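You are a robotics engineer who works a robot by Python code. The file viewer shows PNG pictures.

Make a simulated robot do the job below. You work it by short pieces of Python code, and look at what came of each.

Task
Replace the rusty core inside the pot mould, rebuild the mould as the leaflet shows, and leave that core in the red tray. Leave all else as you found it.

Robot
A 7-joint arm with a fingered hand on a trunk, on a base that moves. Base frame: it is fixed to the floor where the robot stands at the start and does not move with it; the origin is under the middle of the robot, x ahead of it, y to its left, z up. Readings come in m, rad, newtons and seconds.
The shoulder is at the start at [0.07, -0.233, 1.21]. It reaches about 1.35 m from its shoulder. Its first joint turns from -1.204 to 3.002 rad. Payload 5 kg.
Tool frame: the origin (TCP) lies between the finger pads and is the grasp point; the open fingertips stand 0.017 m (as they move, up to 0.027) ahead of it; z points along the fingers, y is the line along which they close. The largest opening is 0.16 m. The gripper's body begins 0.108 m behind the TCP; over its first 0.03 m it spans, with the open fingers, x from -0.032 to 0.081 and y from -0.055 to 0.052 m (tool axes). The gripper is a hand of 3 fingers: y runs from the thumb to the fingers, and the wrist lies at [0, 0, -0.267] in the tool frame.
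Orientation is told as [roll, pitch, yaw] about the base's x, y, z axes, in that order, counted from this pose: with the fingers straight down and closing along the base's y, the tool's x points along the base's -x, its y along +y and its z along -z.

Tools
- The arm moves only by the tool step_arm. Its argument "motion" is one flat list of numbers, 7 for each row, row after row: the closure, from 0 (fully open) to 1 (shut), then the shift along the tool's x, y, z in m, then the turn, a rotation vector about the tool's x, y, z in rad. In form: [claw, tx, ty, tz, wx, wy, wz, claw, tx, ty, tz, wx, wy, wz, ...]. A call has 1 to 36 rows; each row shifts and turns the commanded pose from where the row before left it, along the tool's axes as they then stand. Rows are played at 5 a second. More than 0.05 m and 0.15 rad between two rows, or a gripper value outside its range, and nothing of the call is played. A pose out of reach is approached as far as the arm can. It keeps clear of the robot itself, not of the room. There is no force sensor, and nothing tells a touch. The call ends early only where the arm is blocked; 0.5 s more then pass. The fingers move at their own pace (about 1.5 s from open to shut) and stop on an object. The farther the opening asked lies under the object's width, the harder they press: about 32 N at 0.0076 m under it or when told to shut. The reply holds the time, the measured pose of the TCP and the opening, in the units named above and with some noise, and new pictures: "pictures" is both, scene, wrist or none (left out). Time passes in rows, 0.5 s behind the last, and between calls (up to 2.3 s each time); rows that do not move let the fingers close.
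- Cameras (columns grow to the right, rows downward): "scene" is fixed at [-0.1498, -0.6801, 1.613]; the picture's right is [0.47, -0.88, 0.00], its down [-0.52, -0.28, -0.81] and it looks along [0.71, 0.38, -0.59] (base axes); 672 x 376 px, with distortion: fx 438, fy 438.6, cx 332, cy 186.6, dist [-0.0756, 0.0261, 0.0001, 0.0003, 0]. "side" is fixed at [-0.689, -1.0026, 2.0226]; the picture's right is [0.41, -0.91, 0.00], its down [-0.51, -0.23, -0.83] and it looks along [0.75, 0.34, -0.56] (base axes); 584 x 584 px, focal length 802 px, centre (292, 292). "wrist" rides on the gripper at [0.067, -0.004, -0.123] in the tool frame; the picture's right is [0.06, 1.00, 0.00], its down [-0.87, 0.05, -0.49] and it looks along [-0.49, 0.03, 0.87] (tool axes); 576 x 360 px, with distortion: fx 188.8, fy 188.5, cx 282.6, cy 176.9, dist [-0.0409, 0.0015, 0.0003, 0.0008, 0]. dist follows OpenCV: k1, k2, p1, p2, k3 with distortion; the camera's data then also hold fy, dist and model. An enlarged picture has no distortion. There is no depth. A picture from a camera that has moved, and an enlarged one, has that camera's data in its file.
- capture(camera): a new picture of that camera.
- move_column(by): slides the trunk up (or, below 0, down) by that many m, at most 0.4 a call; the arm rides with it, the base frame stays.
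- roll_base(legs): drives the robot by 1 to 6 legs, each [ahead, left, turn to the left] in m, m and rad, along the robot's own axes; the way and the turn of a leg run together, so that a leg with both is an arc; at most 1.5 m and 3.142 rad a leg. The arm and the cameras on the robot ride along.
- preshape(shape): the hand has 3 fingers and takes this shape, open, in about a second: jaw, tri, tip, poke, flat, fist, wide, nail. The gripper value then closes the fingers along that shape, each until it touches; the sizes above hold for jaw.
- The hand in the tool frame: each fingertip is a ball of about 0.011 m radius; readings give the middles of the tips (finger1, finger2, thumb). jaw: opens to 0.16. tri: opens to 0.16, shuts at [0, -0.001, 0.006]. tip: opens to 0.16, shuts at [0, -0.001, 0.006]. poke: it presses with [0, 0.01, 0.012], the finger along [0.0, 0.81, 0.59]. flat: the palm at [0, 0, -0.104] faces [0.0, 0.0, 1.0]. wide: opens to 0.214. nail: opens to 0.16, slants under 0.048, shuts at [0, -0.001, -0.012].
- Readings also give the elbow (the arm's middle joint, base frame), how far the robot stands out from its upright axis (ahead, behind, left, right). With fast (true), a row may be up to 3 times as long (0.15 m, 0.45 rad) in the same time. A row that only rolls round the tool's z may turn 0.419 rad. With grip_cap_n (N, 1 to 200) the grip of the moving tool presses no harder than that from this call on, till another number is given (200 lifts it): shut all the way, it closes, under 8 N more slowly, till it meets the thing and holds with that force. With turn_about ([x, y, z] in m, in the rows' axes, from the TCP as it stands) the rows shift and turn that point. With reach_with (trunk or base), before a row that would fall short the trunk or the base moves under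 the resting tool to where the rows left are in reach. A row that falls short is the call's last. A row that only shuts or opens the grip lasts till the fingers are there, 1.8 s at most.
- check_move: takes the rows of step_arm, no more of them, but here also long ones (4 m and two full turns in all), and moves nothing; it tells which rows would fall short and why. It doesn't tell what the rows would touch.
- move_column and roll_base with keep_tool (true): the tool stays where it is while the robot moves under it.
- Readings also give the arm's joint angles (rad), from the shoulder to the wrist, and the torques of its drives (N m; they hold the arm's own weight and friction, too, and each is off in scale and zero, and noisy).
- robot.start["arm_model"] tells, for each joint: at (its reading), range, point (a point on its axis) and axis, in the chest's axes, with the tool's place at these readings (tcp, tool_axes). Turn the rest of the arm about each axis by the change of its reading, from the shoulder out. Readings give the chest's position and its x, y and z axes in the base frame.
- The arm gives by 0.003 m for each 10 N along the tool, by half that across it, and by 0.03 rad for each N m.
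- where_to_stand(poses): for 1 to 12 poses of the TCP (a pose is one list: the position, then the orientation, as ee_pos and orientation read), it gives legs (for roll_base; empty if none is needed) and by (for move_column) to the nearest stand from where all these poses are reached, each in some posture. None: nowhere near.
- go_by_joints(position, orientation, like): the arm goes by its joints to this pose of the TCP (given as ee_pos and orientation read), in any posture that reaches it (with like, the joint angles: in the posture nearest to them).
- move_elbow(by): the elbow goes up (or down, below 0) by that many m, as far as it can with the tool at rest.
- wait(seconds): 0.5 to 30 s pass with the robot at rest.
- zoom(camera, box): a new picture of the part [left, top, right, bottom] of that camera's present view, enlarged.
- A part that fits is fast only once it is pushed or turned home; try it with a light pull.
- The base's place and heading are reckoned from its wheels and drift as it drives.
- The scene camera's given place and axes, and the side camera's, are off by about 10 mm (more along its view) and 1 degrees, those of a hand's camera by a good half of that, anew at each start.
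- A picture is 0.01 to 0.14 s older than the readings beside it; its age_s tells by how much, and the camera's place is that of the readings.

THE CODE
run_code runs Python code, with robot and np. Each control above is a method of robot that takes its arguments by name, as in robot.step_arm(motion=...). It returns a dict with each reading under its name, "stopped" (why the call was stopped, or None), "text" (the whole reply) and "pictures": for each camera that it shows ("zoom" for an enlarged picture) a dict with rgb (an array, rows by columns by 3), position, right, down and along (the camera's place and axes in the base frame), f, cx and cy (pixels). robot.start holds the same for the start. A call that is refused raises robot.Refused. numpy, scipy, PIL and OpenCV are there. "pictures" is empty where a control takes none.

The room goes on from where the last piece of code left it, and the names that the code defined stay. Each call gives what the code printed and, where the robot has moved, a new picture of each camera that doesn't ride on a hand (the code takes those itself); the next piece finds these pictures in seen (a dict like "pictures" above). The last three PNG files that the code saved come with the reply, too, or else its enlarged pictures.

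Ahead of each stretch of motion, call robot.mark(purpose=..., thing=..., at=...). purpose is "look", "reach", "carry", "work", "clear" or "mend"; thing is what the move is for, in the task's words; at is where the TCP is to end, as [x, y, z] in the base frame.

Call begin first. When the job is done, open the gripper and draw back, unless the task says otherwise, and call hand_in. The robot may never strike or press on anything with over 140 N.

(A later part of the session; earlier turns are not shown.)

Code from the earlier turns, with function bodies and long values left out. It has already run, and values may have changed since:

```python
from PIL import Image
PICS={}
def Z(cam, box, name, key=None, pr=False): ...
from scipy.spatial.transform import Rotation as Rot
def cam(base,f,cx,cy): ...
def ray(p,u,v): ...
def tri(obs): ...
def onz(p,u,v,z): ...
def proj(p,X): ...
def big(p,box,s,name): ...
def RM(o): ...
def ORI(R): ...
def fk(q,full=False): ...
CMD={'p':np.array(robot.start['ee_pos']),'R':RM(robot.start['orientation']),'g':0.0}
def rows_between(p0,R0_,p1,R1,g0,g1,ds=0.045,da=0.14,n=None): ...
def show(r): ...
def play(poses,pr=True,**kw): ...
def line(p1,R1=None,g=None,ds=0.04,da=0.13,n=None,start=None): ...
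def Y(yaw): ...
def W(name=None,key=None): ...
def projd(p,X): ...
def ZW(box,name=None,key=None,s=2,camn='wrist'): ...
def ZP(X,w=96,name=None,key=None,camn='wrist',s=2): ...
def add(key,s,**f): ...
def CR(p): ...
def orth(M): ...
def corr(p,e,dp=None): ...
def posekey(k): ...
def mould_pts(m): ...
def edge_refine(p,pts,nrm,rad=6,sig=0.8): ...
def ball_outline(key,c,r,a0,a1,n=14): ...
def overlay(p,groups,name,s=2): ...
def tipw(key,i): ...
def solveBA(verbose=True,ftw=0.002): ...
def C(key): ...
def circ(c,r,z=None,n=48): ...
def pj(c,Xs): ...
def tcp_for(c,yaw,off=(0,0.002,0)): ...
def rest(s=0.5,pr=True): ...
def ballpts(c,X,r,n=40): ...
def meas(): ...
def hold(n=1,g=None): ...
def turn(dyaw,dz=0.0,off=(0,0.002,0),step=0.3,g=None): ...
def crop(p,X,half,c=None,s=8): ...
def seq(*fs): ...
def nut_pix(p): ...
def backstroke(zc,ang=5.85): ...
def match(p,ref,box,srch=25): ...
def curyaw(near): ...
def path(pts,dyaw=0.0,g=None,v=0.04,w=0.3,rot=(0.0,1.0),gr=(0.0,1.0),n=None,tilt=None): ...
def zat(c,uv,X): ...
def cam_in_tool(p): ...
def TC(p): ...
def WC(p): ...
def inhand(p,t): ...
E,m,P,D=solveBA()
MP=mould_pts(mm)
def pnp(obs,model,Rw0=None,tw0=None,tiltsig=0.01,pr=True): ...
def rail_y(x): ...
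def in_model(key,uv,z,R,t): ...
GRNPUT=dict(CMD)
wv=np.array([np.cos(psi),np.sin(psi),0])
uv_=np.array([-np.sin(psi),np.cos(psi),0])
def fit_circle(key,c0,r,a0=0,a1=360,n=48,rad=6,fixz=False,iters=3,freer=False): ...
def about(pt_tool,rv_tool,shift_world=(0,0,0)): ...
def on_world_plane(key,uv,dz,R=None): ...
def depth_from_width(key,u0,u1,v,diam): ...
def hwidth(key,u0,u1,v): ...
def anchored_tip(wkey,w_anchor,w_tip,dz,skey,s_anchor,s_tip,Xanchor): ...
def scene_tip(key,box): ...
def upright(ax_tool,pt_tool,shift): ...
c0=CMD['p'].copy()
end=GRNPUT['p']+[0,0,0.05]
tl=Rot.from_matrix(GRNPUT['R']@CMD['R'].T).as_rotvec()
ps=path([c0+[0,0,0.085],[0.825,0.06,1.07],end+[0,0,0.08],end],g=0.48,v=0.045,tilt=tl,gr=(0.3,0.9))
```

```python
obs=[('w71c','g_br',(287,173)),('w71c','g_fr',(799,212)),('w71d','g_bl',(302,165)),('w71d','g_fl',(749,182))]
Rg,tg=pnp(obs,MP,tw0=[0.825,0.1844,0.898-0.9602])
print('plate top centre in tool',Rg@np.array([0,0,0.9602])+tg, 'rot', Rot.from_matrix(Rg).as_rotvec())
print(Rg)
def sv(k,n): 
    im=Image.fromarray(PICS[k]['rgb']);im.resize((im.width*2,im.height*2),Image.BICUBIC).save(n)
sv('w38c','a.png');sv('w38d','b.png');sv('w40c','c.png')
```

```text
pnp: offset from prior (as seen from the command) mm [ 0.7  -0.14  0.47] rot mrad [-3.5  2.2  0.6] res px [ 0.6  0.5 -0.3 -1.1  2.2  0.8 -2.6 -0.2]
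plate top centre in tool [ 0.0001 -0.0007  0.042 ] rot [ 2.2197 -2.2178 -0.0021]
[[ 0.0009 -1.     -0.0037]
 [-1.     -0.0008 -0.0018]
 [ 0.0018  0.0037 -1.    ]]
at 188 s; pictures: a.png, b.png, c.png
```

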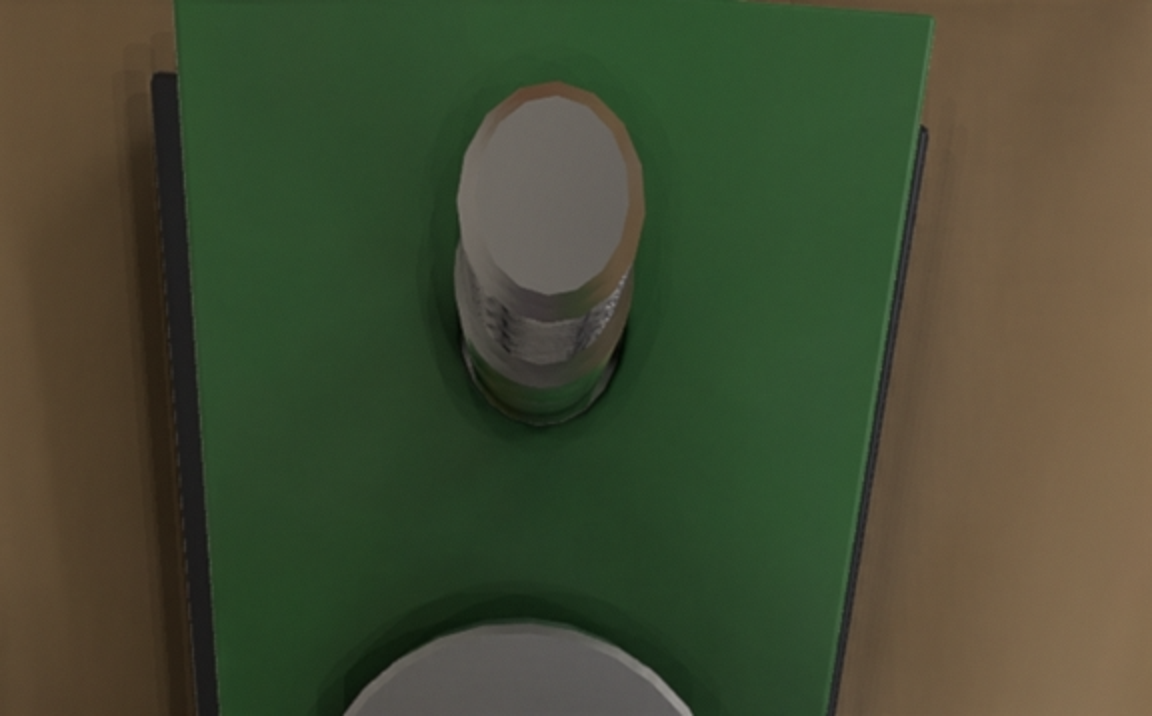

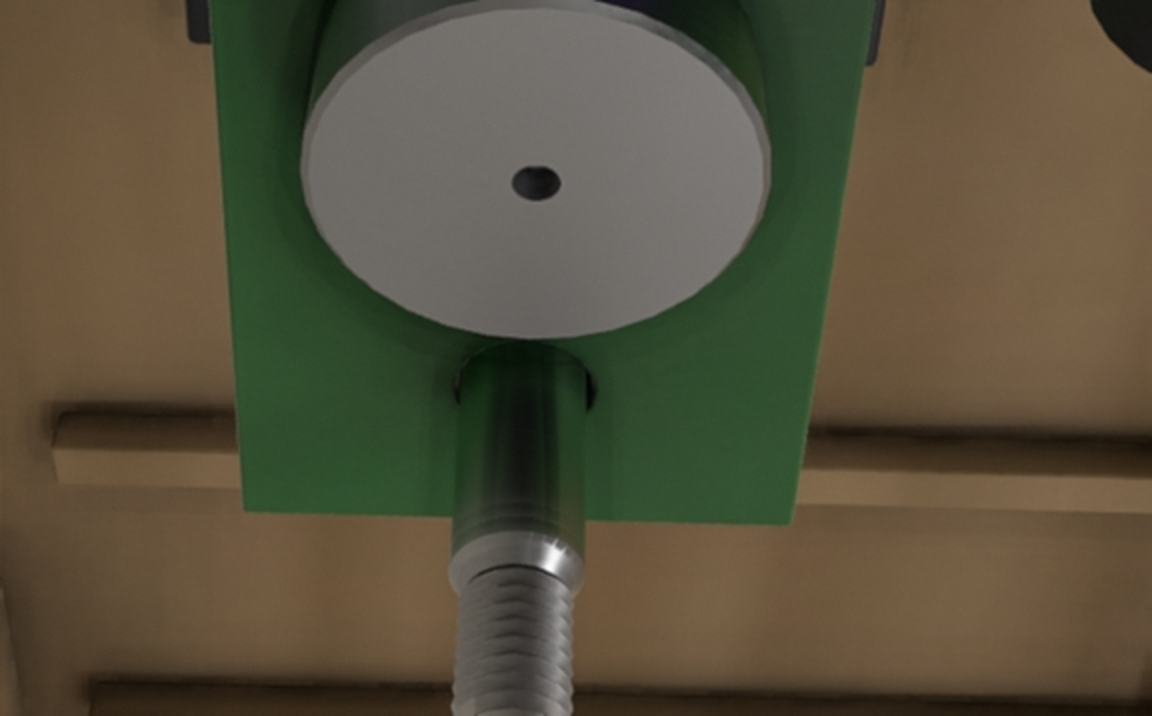

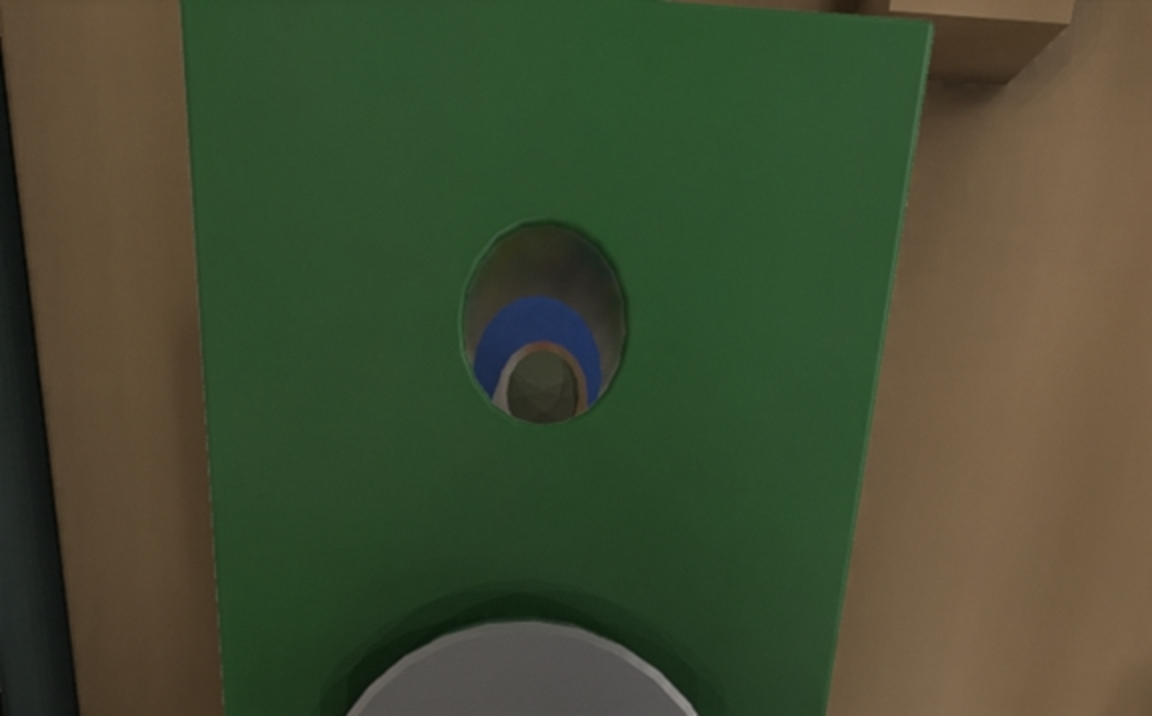

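```python
obs=[('w38c','g_fr',(932,16)),('w38d','g_bl',(243,511)),('w38d','g_fl',(793,524))]
R_,t_=pnp(obs,MP);print('earlier in hand',R_@np.array([0,0,0.9602])+t_)
tgt=np.array([0.8252,0.1843,0.8917])
robot.mark(purpose='reach',thing='green plate of the mould',at=tgt.tolist())
play(seq(lambda:path([tgt],g=0.55,v=0.02),lambda:hold(1,1.0)),grip_cap_n=32)
rest(0.5)
ZW([205,0,375,90],'a.png','w72c');ZW([225,215,335,285],'b.png','w72d');W('c.png','w72')
```

```text
pnp: offset from prior (as seen from the command) mm [-0.87 -1.79 -0.52] rot mrad [21.7 -8.1 -0. ] res px [ 0.  -0.2  1.7  0.1 -1.8  0.2]
earlier in hand [ 0.0032 -0.     -0.0045]
t 190.7 pos [0.8252 0.1843 0.892 ] ori [-0.001, -0.003, 1.464] gap 0.0504 stopped None
  err mm [0.  0.  0.3] rot err [ 0.0029 -0.0013 -0.0018]
  tips [[0.0146, 0.0359, 0.0057], [-0.0146, 0.0355, 0.0059], [-0.0001, -0.0368, 0.0056]] 
  q [1.937, -0.058, -2.086, 1.335, -1.122, 0.471, -0.056] tau [58.47, 2.5, 15.18, -6.61, -0.2, -0.12, -0.26] base [-0.0022, -0.0044, -0.003] chest [0.0071, -0.001, 1.208]
t 191.2 pos [0.8252 0.1843 0.8918] ori [-0.001, -0.003, 1.464] gap 0.0502 stopped None
  err mm [0.  0.  0.1] rot err [ 0.0029 -0.0013 -0.0018]
  tips [[0.0147, 0.0351, 0.0057], [-0.0146, 0.0355, 0.0059], [0.0001, -0.0353, 0.005]] 
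  q [1.937, -0.059, -2.086, 1.335, -1.122, 0.471, -0.056] tau [59.03, 3.83, 16.03, -5.71, -0.25, -0.03, -0.06] base [-0.0022, -0.0044, -0.003] chest [0.0072, -0.001, 1.208]
at 191 s; pictures: scene, side, a.png, b.png, c.png
```

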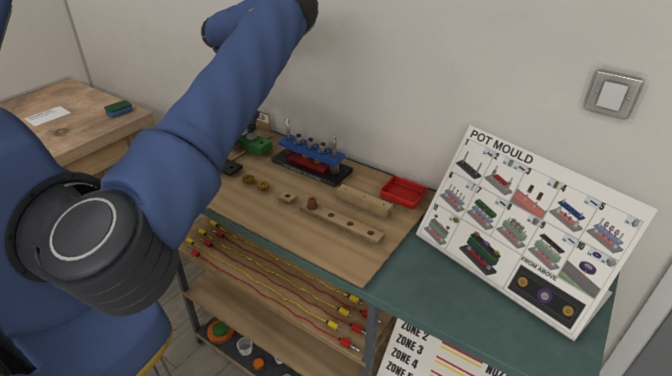

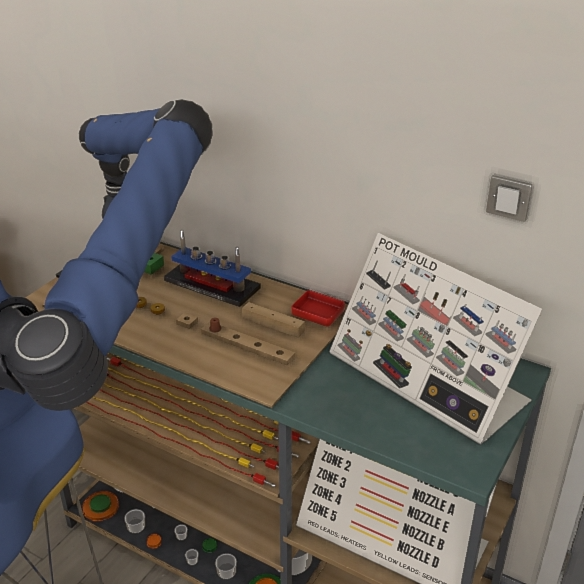

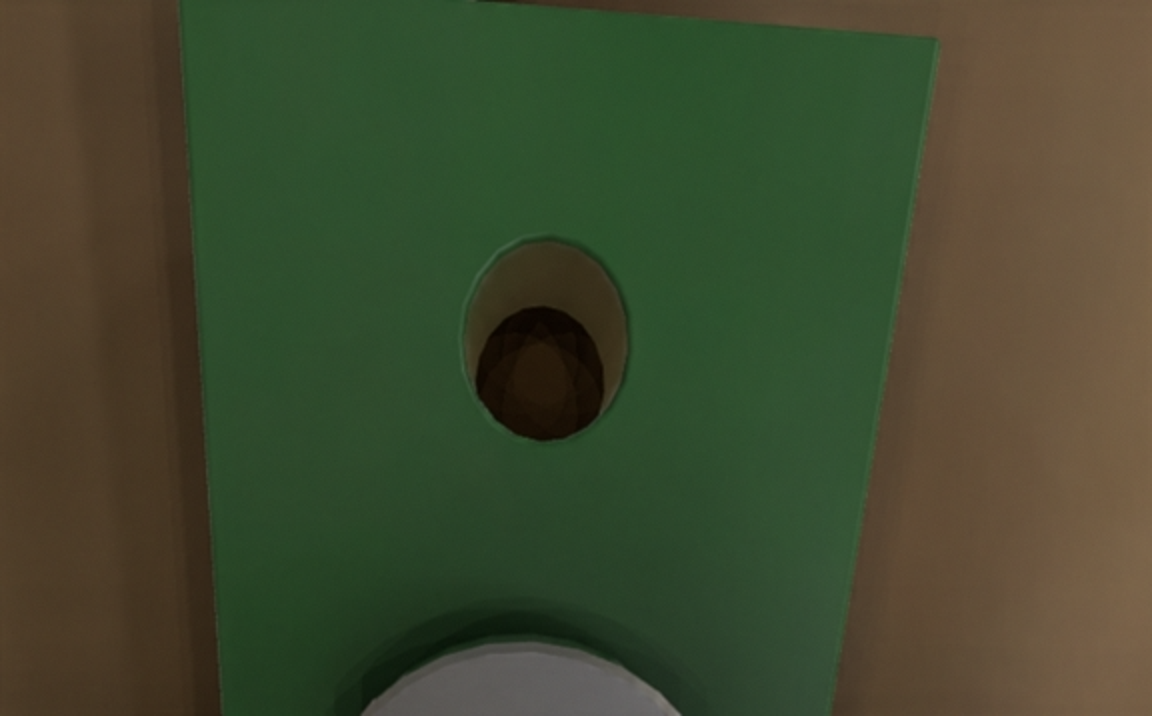

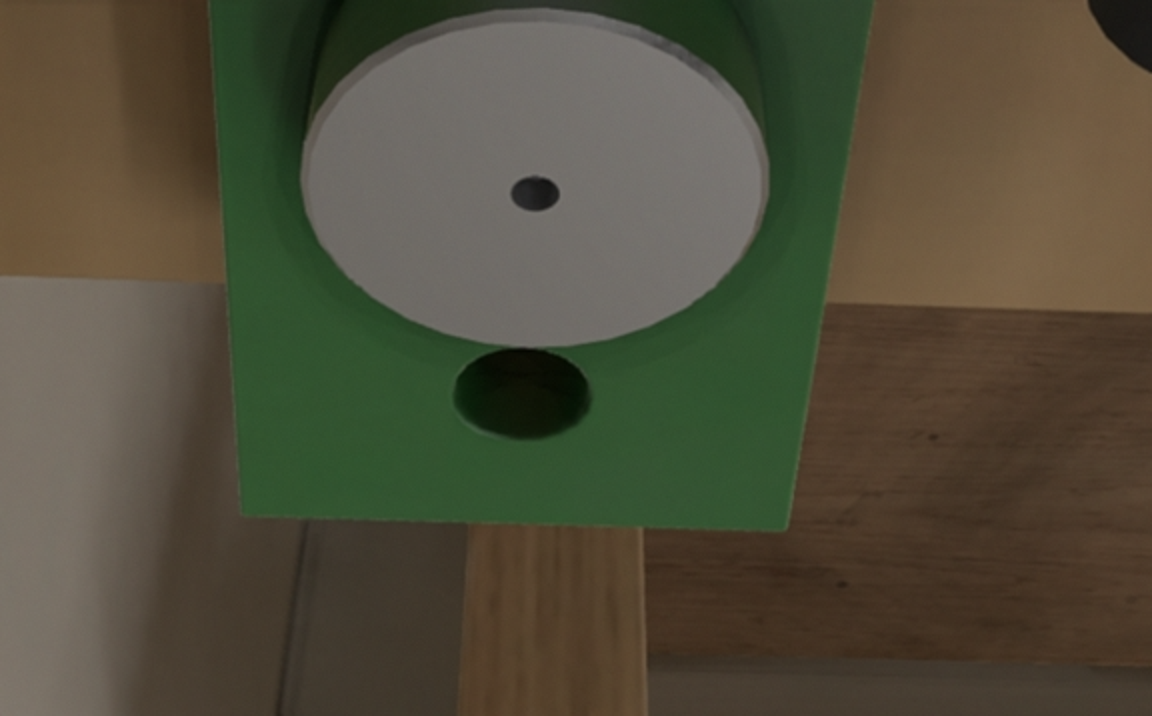

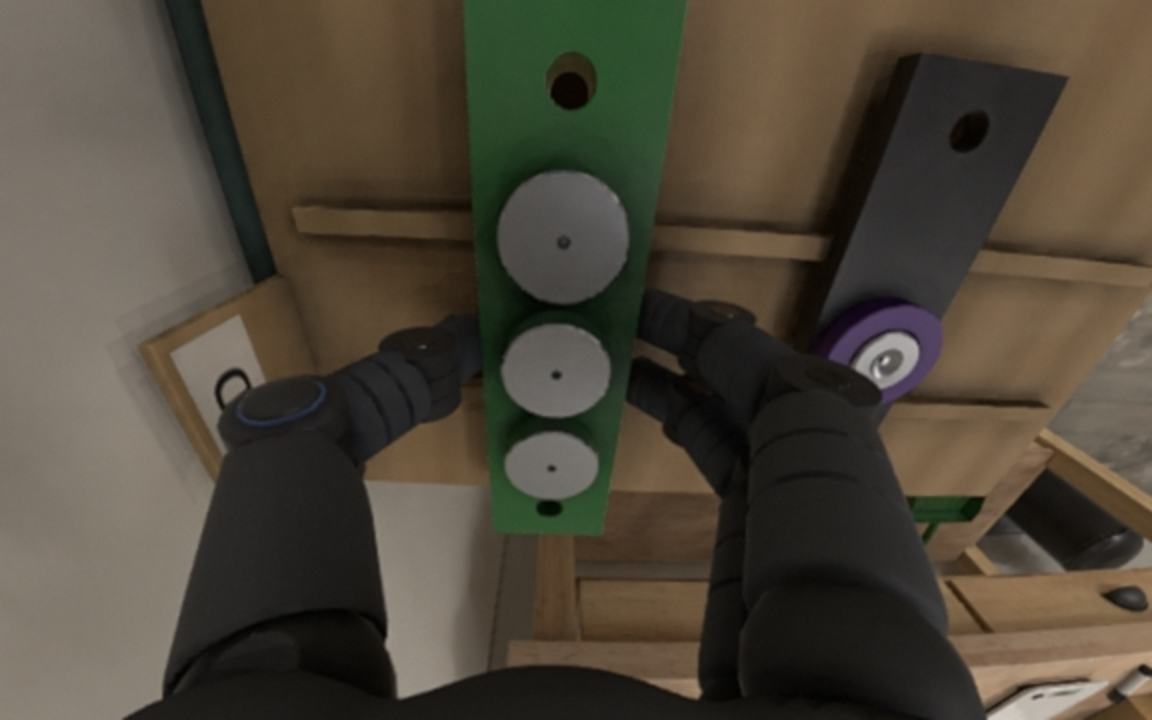

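```python
slot=CMD['p'].copy()
tgt=np.array([0.8228,-0.0801,1.0325])-uv_[:3]*0.0011 if len(uv_)==3 else np.array([0.8228,-0.0801,1.0325])-np.r_[uv_,0]*0.0011
ps=path([slot+[0,0,.03],slot+[0,0,.16],[0.826,0.09,1.08],tgt+[0,0.02,.04],tgt],v=0.035)
print(len(ps));print(np.array([p for p,_,_ in ps]).round(3))
robot.mark(purpose='carry',thing='green plate of the mould',at=[float(tgt[0]),float(tgt[1]),0.9545])
play(ps);rest(0.6)
ZW([205,0,375,90],'a.png','w73c');ZW([225,215,335,285],'b.png','w73d');ZW([262,85,362,172],'c.png','sc73',camn='scene')
```

```text
17
[[ 0.825  0.184  0.903]
 [ 0.825  0.184  0.92 ]
 [ 0.825  0.184  0.941]
 [ 0.825  0.184  0.966]
 [ 0.825  0.184  0.994]
 [ 0.825  0.179  1.024]
 [ 0.825  0.163  1.051]
 [ 0.826  0.134  1.067]
 [ 0.826  0.102  1.073]
 [ 0.825  0.069  1.076]
 [ 0.825  0.037  1.077]
 [ 0.824  0.006  1.076]
 [ 0.824 -0.021  1.072]
 [ 0.823 -0.045  1.064]
 [ 0.823 -0.063  1.054]
 [ 0.823 -0.075  1.042]
 [ 0.823 -0.081  1.032]]
t 195.0 pos [ 0.8224 -0.0815  1.034 ] ori [-0.002, -0.005, 1.464] gap 0.0495 stopped None
  err mm [-0.3 -0.3  1.5] rot err [ 0.0048 -0.0025 -0.0018]
  tips [[0.0152, 0.0357, 0.0068], [-0.0146, 0.0355, 0.0059], [0.0001, -0.0353, 0.005]] 
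  q [2.168, 0.351, -2.128, 1.621, -1.21, 0.532, -0.251] tau [63.59, -1.97, 20.1, -10.35, -0.13, -0.38, -0.12] base [-0.0022, -0.0044, -0.003] chest [0.0062, -0.0036, 1.2086]
t 195.6 pos [ 0.8223 -0.0814  1.0338] ori [-0.002, -0.005, 1.464] gap 0.0495 stopped None
  err mm [-0.4 -0.2  1.3] rot err [ 0.0048 -0.0025 -0.0018]
  tips [[0.0152, 0.0357, 0.0068], [-0.0146, 0.0355, 0.0059], [0.0001, -0.0353, 0.005]] 
  q [2.166, 0.351, -2.128, 1.621, -1.21, 0.532, -0.25] tau [64.19, -3.48, 19.7, -9.76, -0.21, -0.22, -0.08] base [-0.0022, -0.0044, -0.003] chest [0.0061, -0.0035, 1.2086]
at 196 s; pictures: scene, side, a.png, b.png, c.png
```

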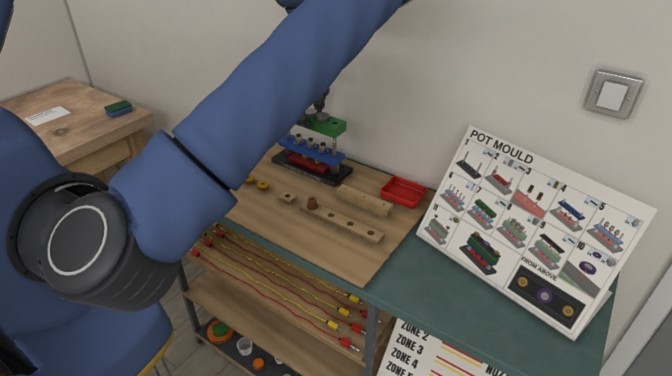

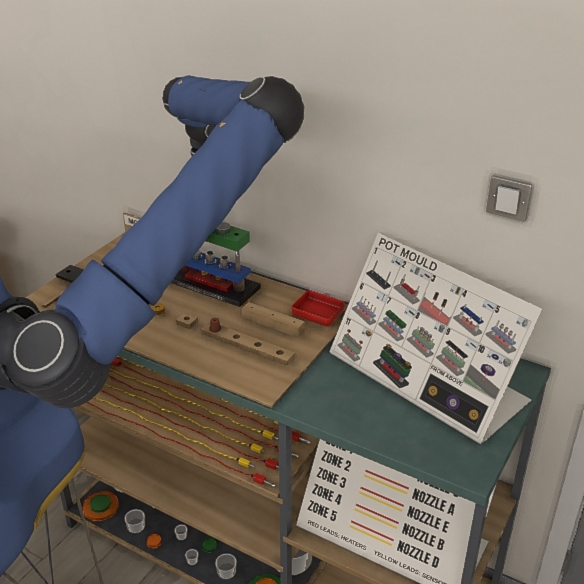

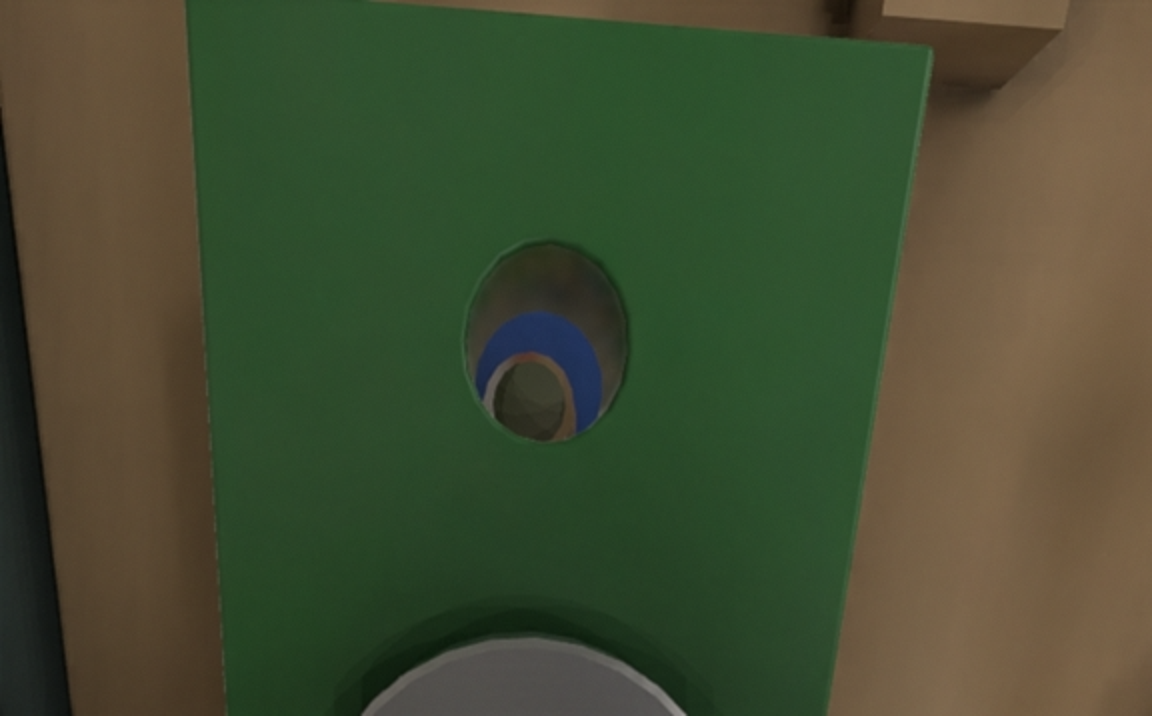

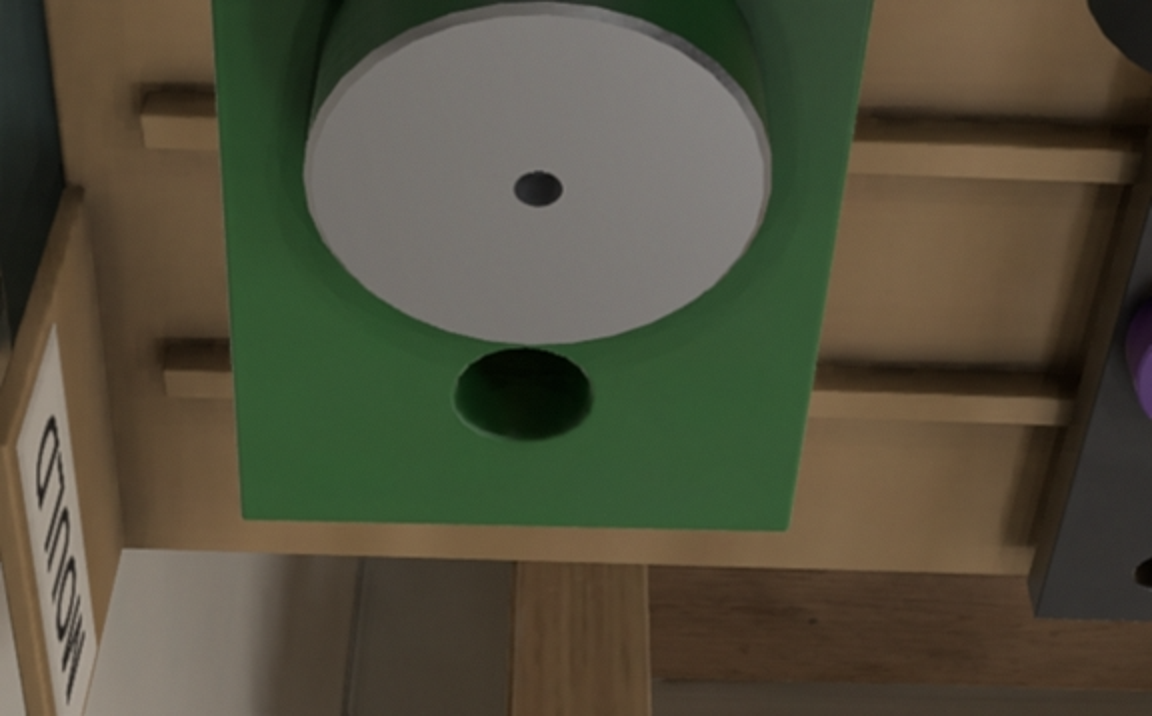

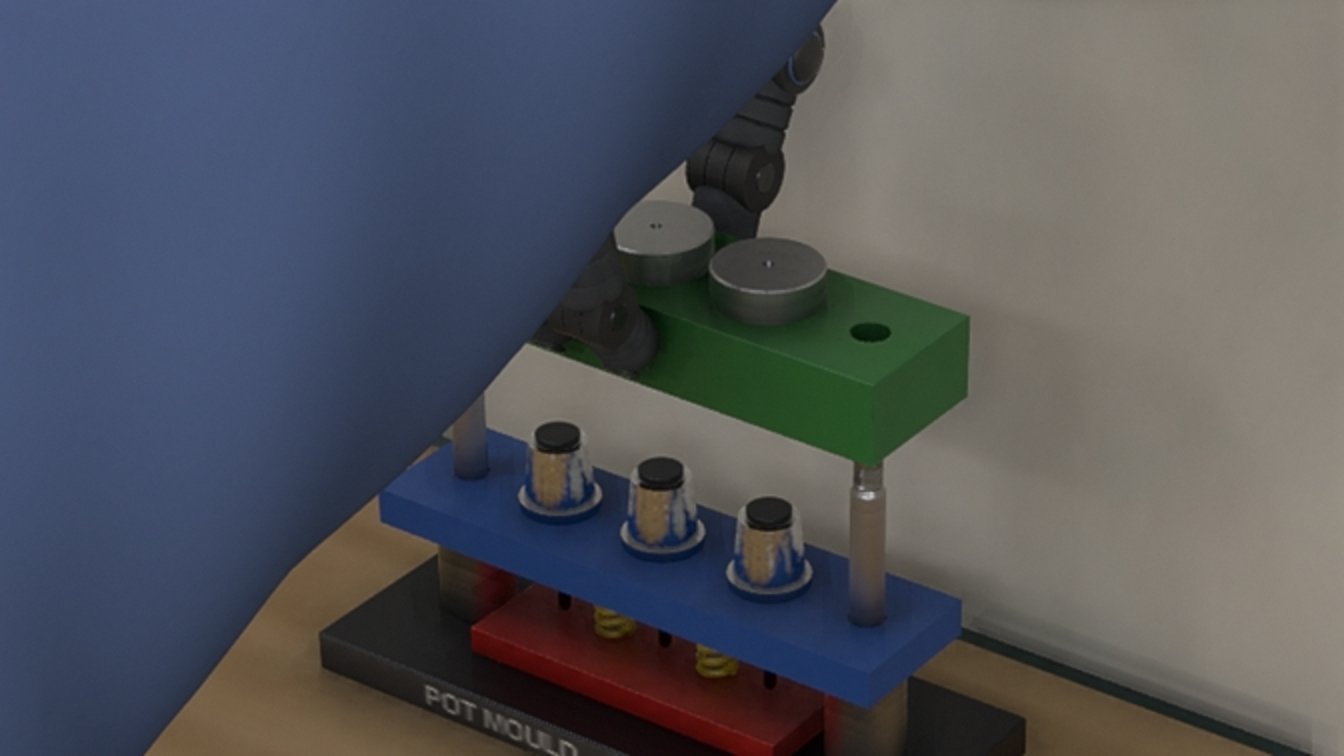

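```python
MP['g_hR']=np.array([0,-0.0846,0.9602]);MP['g_hL']=np.array([0,0.0846,0.9602]);MP['g_hRb']=np.array([0,-0.0846,0.9305])
obs=[('w73c','g_fr',(932,47)),('w73d','g_bl',(243,518)),('w73d','g_fl',(789,530)),('w73c','g_hR',(546,340)),('w73d','g_hL',(524,394))]
Rg,tg=pnp(obs,MP,tw0=[m[0],m[1],0.078],tiltsig=0.003)
for n in ['g_hR','g_hL','g_hRb']:print(n,(Rg@MP[n]+tg).round(4),proj(TC(PICS['w73c']),Rg@MP[n]+tg)*2)
def tz(p,u,v,z):
    o,d=ray(TC(p),u/2,v/2);return o+d*(z-o[2])/d[2]
print('stud in tool now',tz(PICS['w73c'],530,402,0.0338),' at w40c',tz(PICS['w40c'],543,388,0.034))
for k,c in [('w73c',[(539,311),(546,239),(546,442)]),('w40c',[(538,296),(543,219),(543,423)])]:
    print(k,'bottom rim far edge',tz(PICS[k],*c[0],0.0235).round(4),'top rim',tz(PICS[k],*c[1],-0.0065).round(4),tz(PICS[k],*c[2],-0.0065).round(4))
for nm,ka,kb,box in [('pin block','w73c','w40c',(430,0,545,50)),('rail1','w73d','w40d',(55,30,100,85)),('rail2','w73d','w40d',(70,160,108,205)),('sign','w73d','w40d',(5,190,60,340)),('topplate','w73d','w40d',(505,250,570,320))]:
    try: print(nm,match(PICS[kb],PICS[ka],box,srch=15))
    except Exception as e: print(nm,e)
sv('w40d','a.png')
```

```text
pnp: offset from prior (as seen from the command) mm [-0.52 -0.61 -0.36] rot mrad [ 6.2 -4.9  0.5] res px [-0.8 -2.8  2.1 -0.2 -2.8  1.2  1.5  3.1 -0.1 -0.9]
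g_hR [ 0.0855 -0.0002 -0.0047] [547.4839 343.1265]
g_hL [-0.0837 -0.0003 -0.0058] [ 474.9408 1744.2628]
g_hRb [ 0.0853 -0.0003  0.025 ] [539.6754 389.6902]
stud in tool now [ 0.085  -0.0012  0.0338]  at w40c [0.0864 0.0001 0.034 ]
w73c bottom rim far edge [ 0.0916 -0.0008  0.0235] top rim [ 0.0918 -0.0007 -0.0065] [ 0.0786  0.0001 -0.0065]
w40c bottom rim far edge [ 0.0927 -0.001   0.0235] top rim [ 0.093  -0.0011 -0.0065] [ 0.0799 -0.0003 -0.0065]
pin block (array([0.4792, 0.    ]), 0.8799843192100525)
rail1 (array([5.614, 0.752]), 0.9936622977256775)
rail2 (array([5.8321, 1.6306]), 0.9924439787864685)
sign (array([6.1133, 1.937 ]), 0.994791567325592)
topplate (array([6.    , 1.5997]), 0.9658074378967285)
at 196 s; pictures: a.png
```

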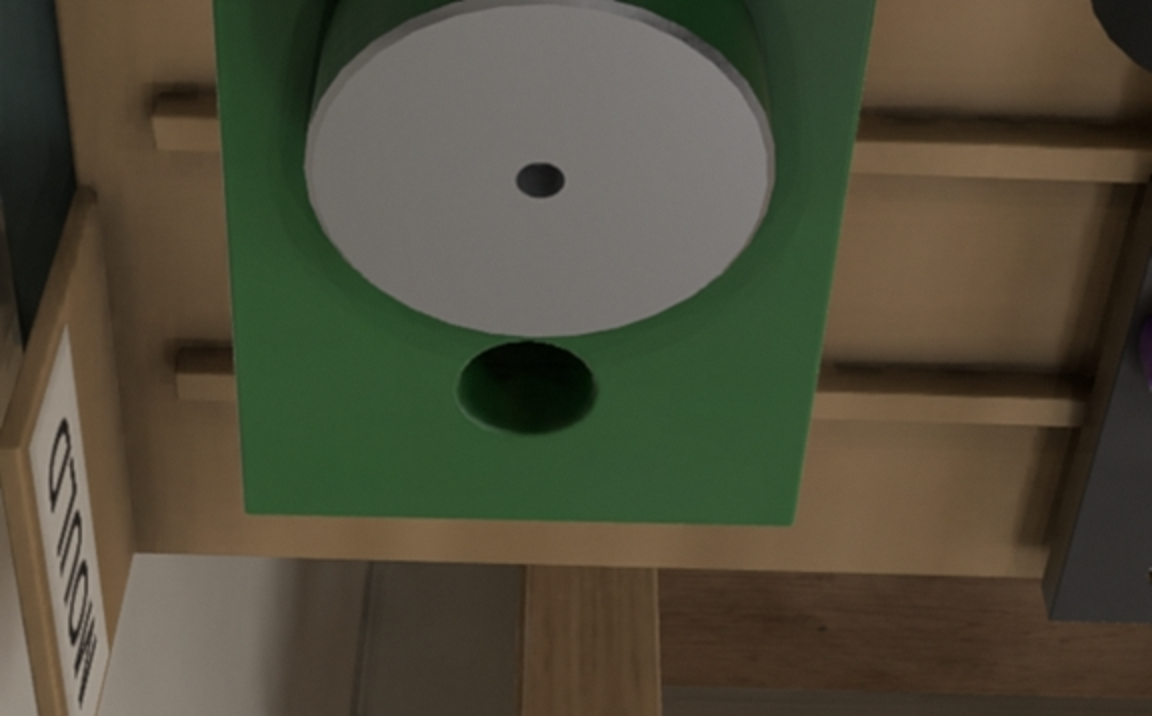

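```python
p0=CMD['p']+CMD['R']@np.array([-0.0001,-0.001,0])
ps=[(p0+[0,0,-dz],CMD['R'],1.0) for dz in (0.002,0.005,0.009,0.013,0.017)]
play(ps);rest(0.5)
ZW([205,0,375,90],'a.png','w74c');ZW([225,215,335,285],'b.png','w74d');ZW([262,85,362,172],'c.png','sc74',camn='scene')
```

```text
t 197.0 pos [ 0.8237 -0.0817  1.0163] ori [-0.001, -0.003, 1.464] gap 0.0495 stopped None
  err mm [ 0.  -0.5  0.8] rot err [ 0.0029 -0.0013 -0.0018]
  tips [[0.0152, 0.0357, 0.0068], [-0.0146, 0.0355, 0.0059], [0.0001, -0.0353, 0.005]] 
  q [2.149, 0.347, -2.136, 1.623, -1.192, 0.515, -0.243] tau [64.31, -3.47, 19.94, -10.0, -0.15, -0.27, -0.09] base [-0.0022, -0.0044, -0.003] chest [0.0061, -0.0035, 1.2083]
t 197.5 pos [ 0.8239 -0.0818  1.0163] ori [-0.001, -0.003, 1.464] gap 0.0495 stopped None
  err mm [ 0.2 -0.6  0.8] rot err [ 0.0029 -0.0013 -0.0018]
  tips [[0.0152, 0.0357, 0.0068], [-0.0146, 0.0355, 0.0059], [0.0001, -0.0353, 0.005]] 
  q [2.149, 0.347, -2.136, 1.623, -1.192, 0.515, -0.243] tau [64.04, -2.69, 20.45, -9.87, -0.22, -0.43, -0.26] base [-0.0022, -0.0044, -0.003] chest [0.0062, -0.0035, 1.2083]
at 197 s; pictures: scene, side, a.png, b.png, c.png
```

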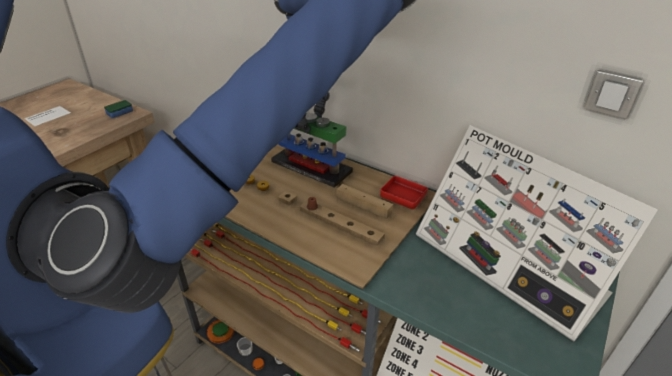

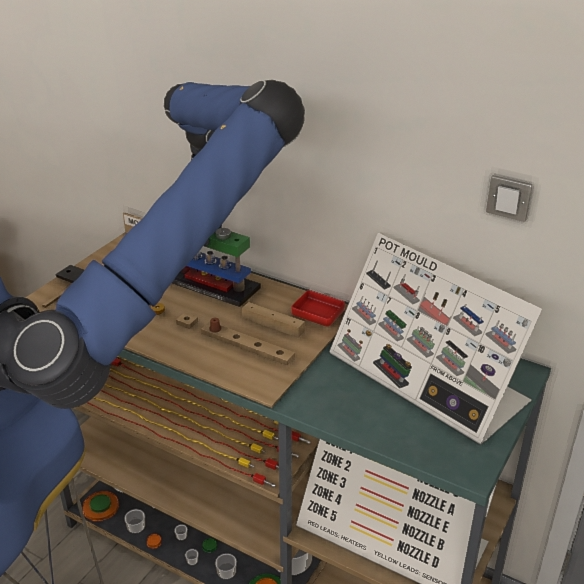

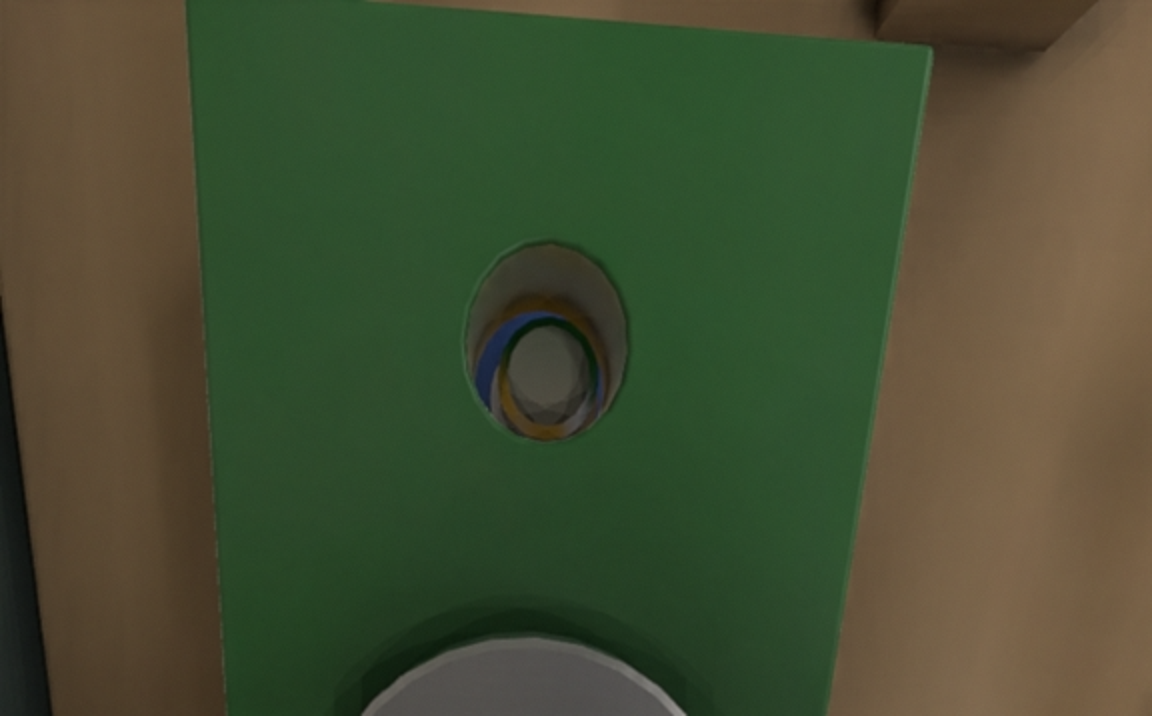

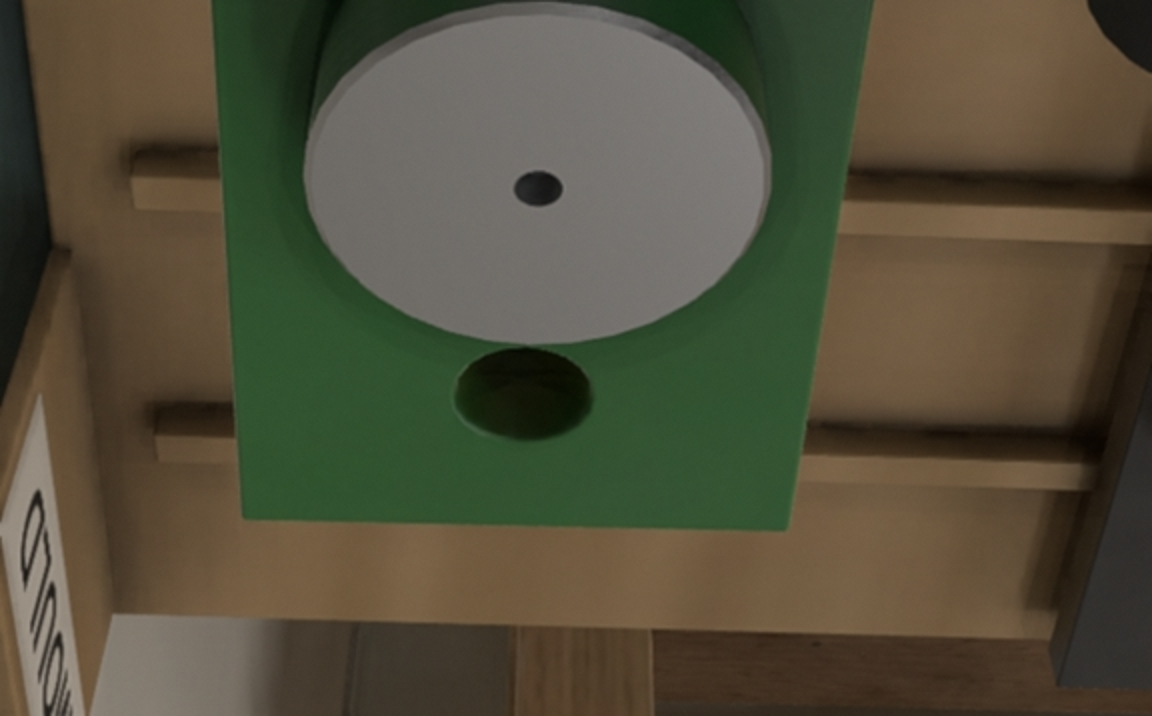

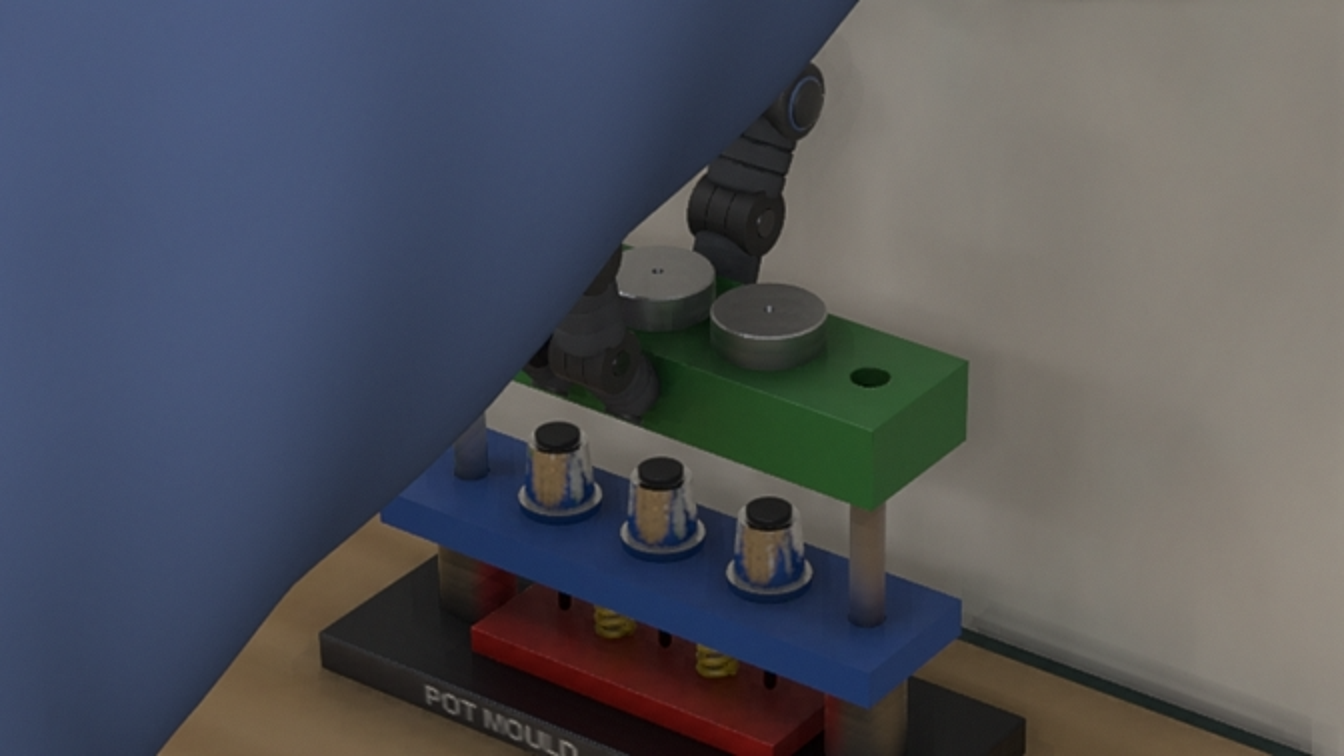

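```python
p0=CMD['p']+CMD['R']@np.array([-0.0002,0.0005,0])
ps=[(p0+[0,0,-dz],CMD['R'],1.0) for dz in (0.004,0.009,0.014,0.019,0.024,0.029,0.034)]
play(ps);rest(0.5)
ZW([205,0,375,90],'a.png','w75c');ZW([225,215,335,285],'b.png','w75d');ZW([262,105,362,192],'c.png','sc75',camn='scene')
```

```text
t 199.3 pos [ 0.8225 -0.08    0.9814] ori [-0.002, -0.005, 1.464] gap 0.0495 stopped None
  err mm [-0.7  0.9 -0.1] rot err [ 0.0048 -0.0025 -0.0018]
  tips [[0.0152, 0.0357, 0.0068], [-0.0146, 0.0355, 0.0059], [0.0001, -0.0353, 0.005]] 
  q [2.107, 0.354, -2.138, 1.637, -1.171, 0.469, -0.227] tau [65.09, -1.91, 20.67, -8.8, -0.15, -0.39, -0.11] base [-0.0022, -0.0044, -0.003] chest [0.0063, -0.0035, 1.2083]
t 199.8 pos [ 0.8224 -0.08    0.9814] ori [-0.002, -0.005, 1.464] gap 0.0495 stopped None
  err mm [-0.8  0.9 -0.1] rot err [ 0.0048 -0.0025 -0.0018]
  tips [[0.0152, 0.0357, 0.0068], [-0.0146, 0.0355, 0.0059], [0.0001, -0.0353, 0.005]] 
  q [2.107, 0.354, -2.138, 1.637, -1.169, 0.469, -0.227] tau [64.33, -2.6, 20.58, -8.65, -0.1, -0.28, -0.12] base [-0.0022, -0.0044, -0.003] chest [0.0062, -0.0035, 1.2083]
at 200 s; pictures: scene, side, a.png, b.png, c.png
```

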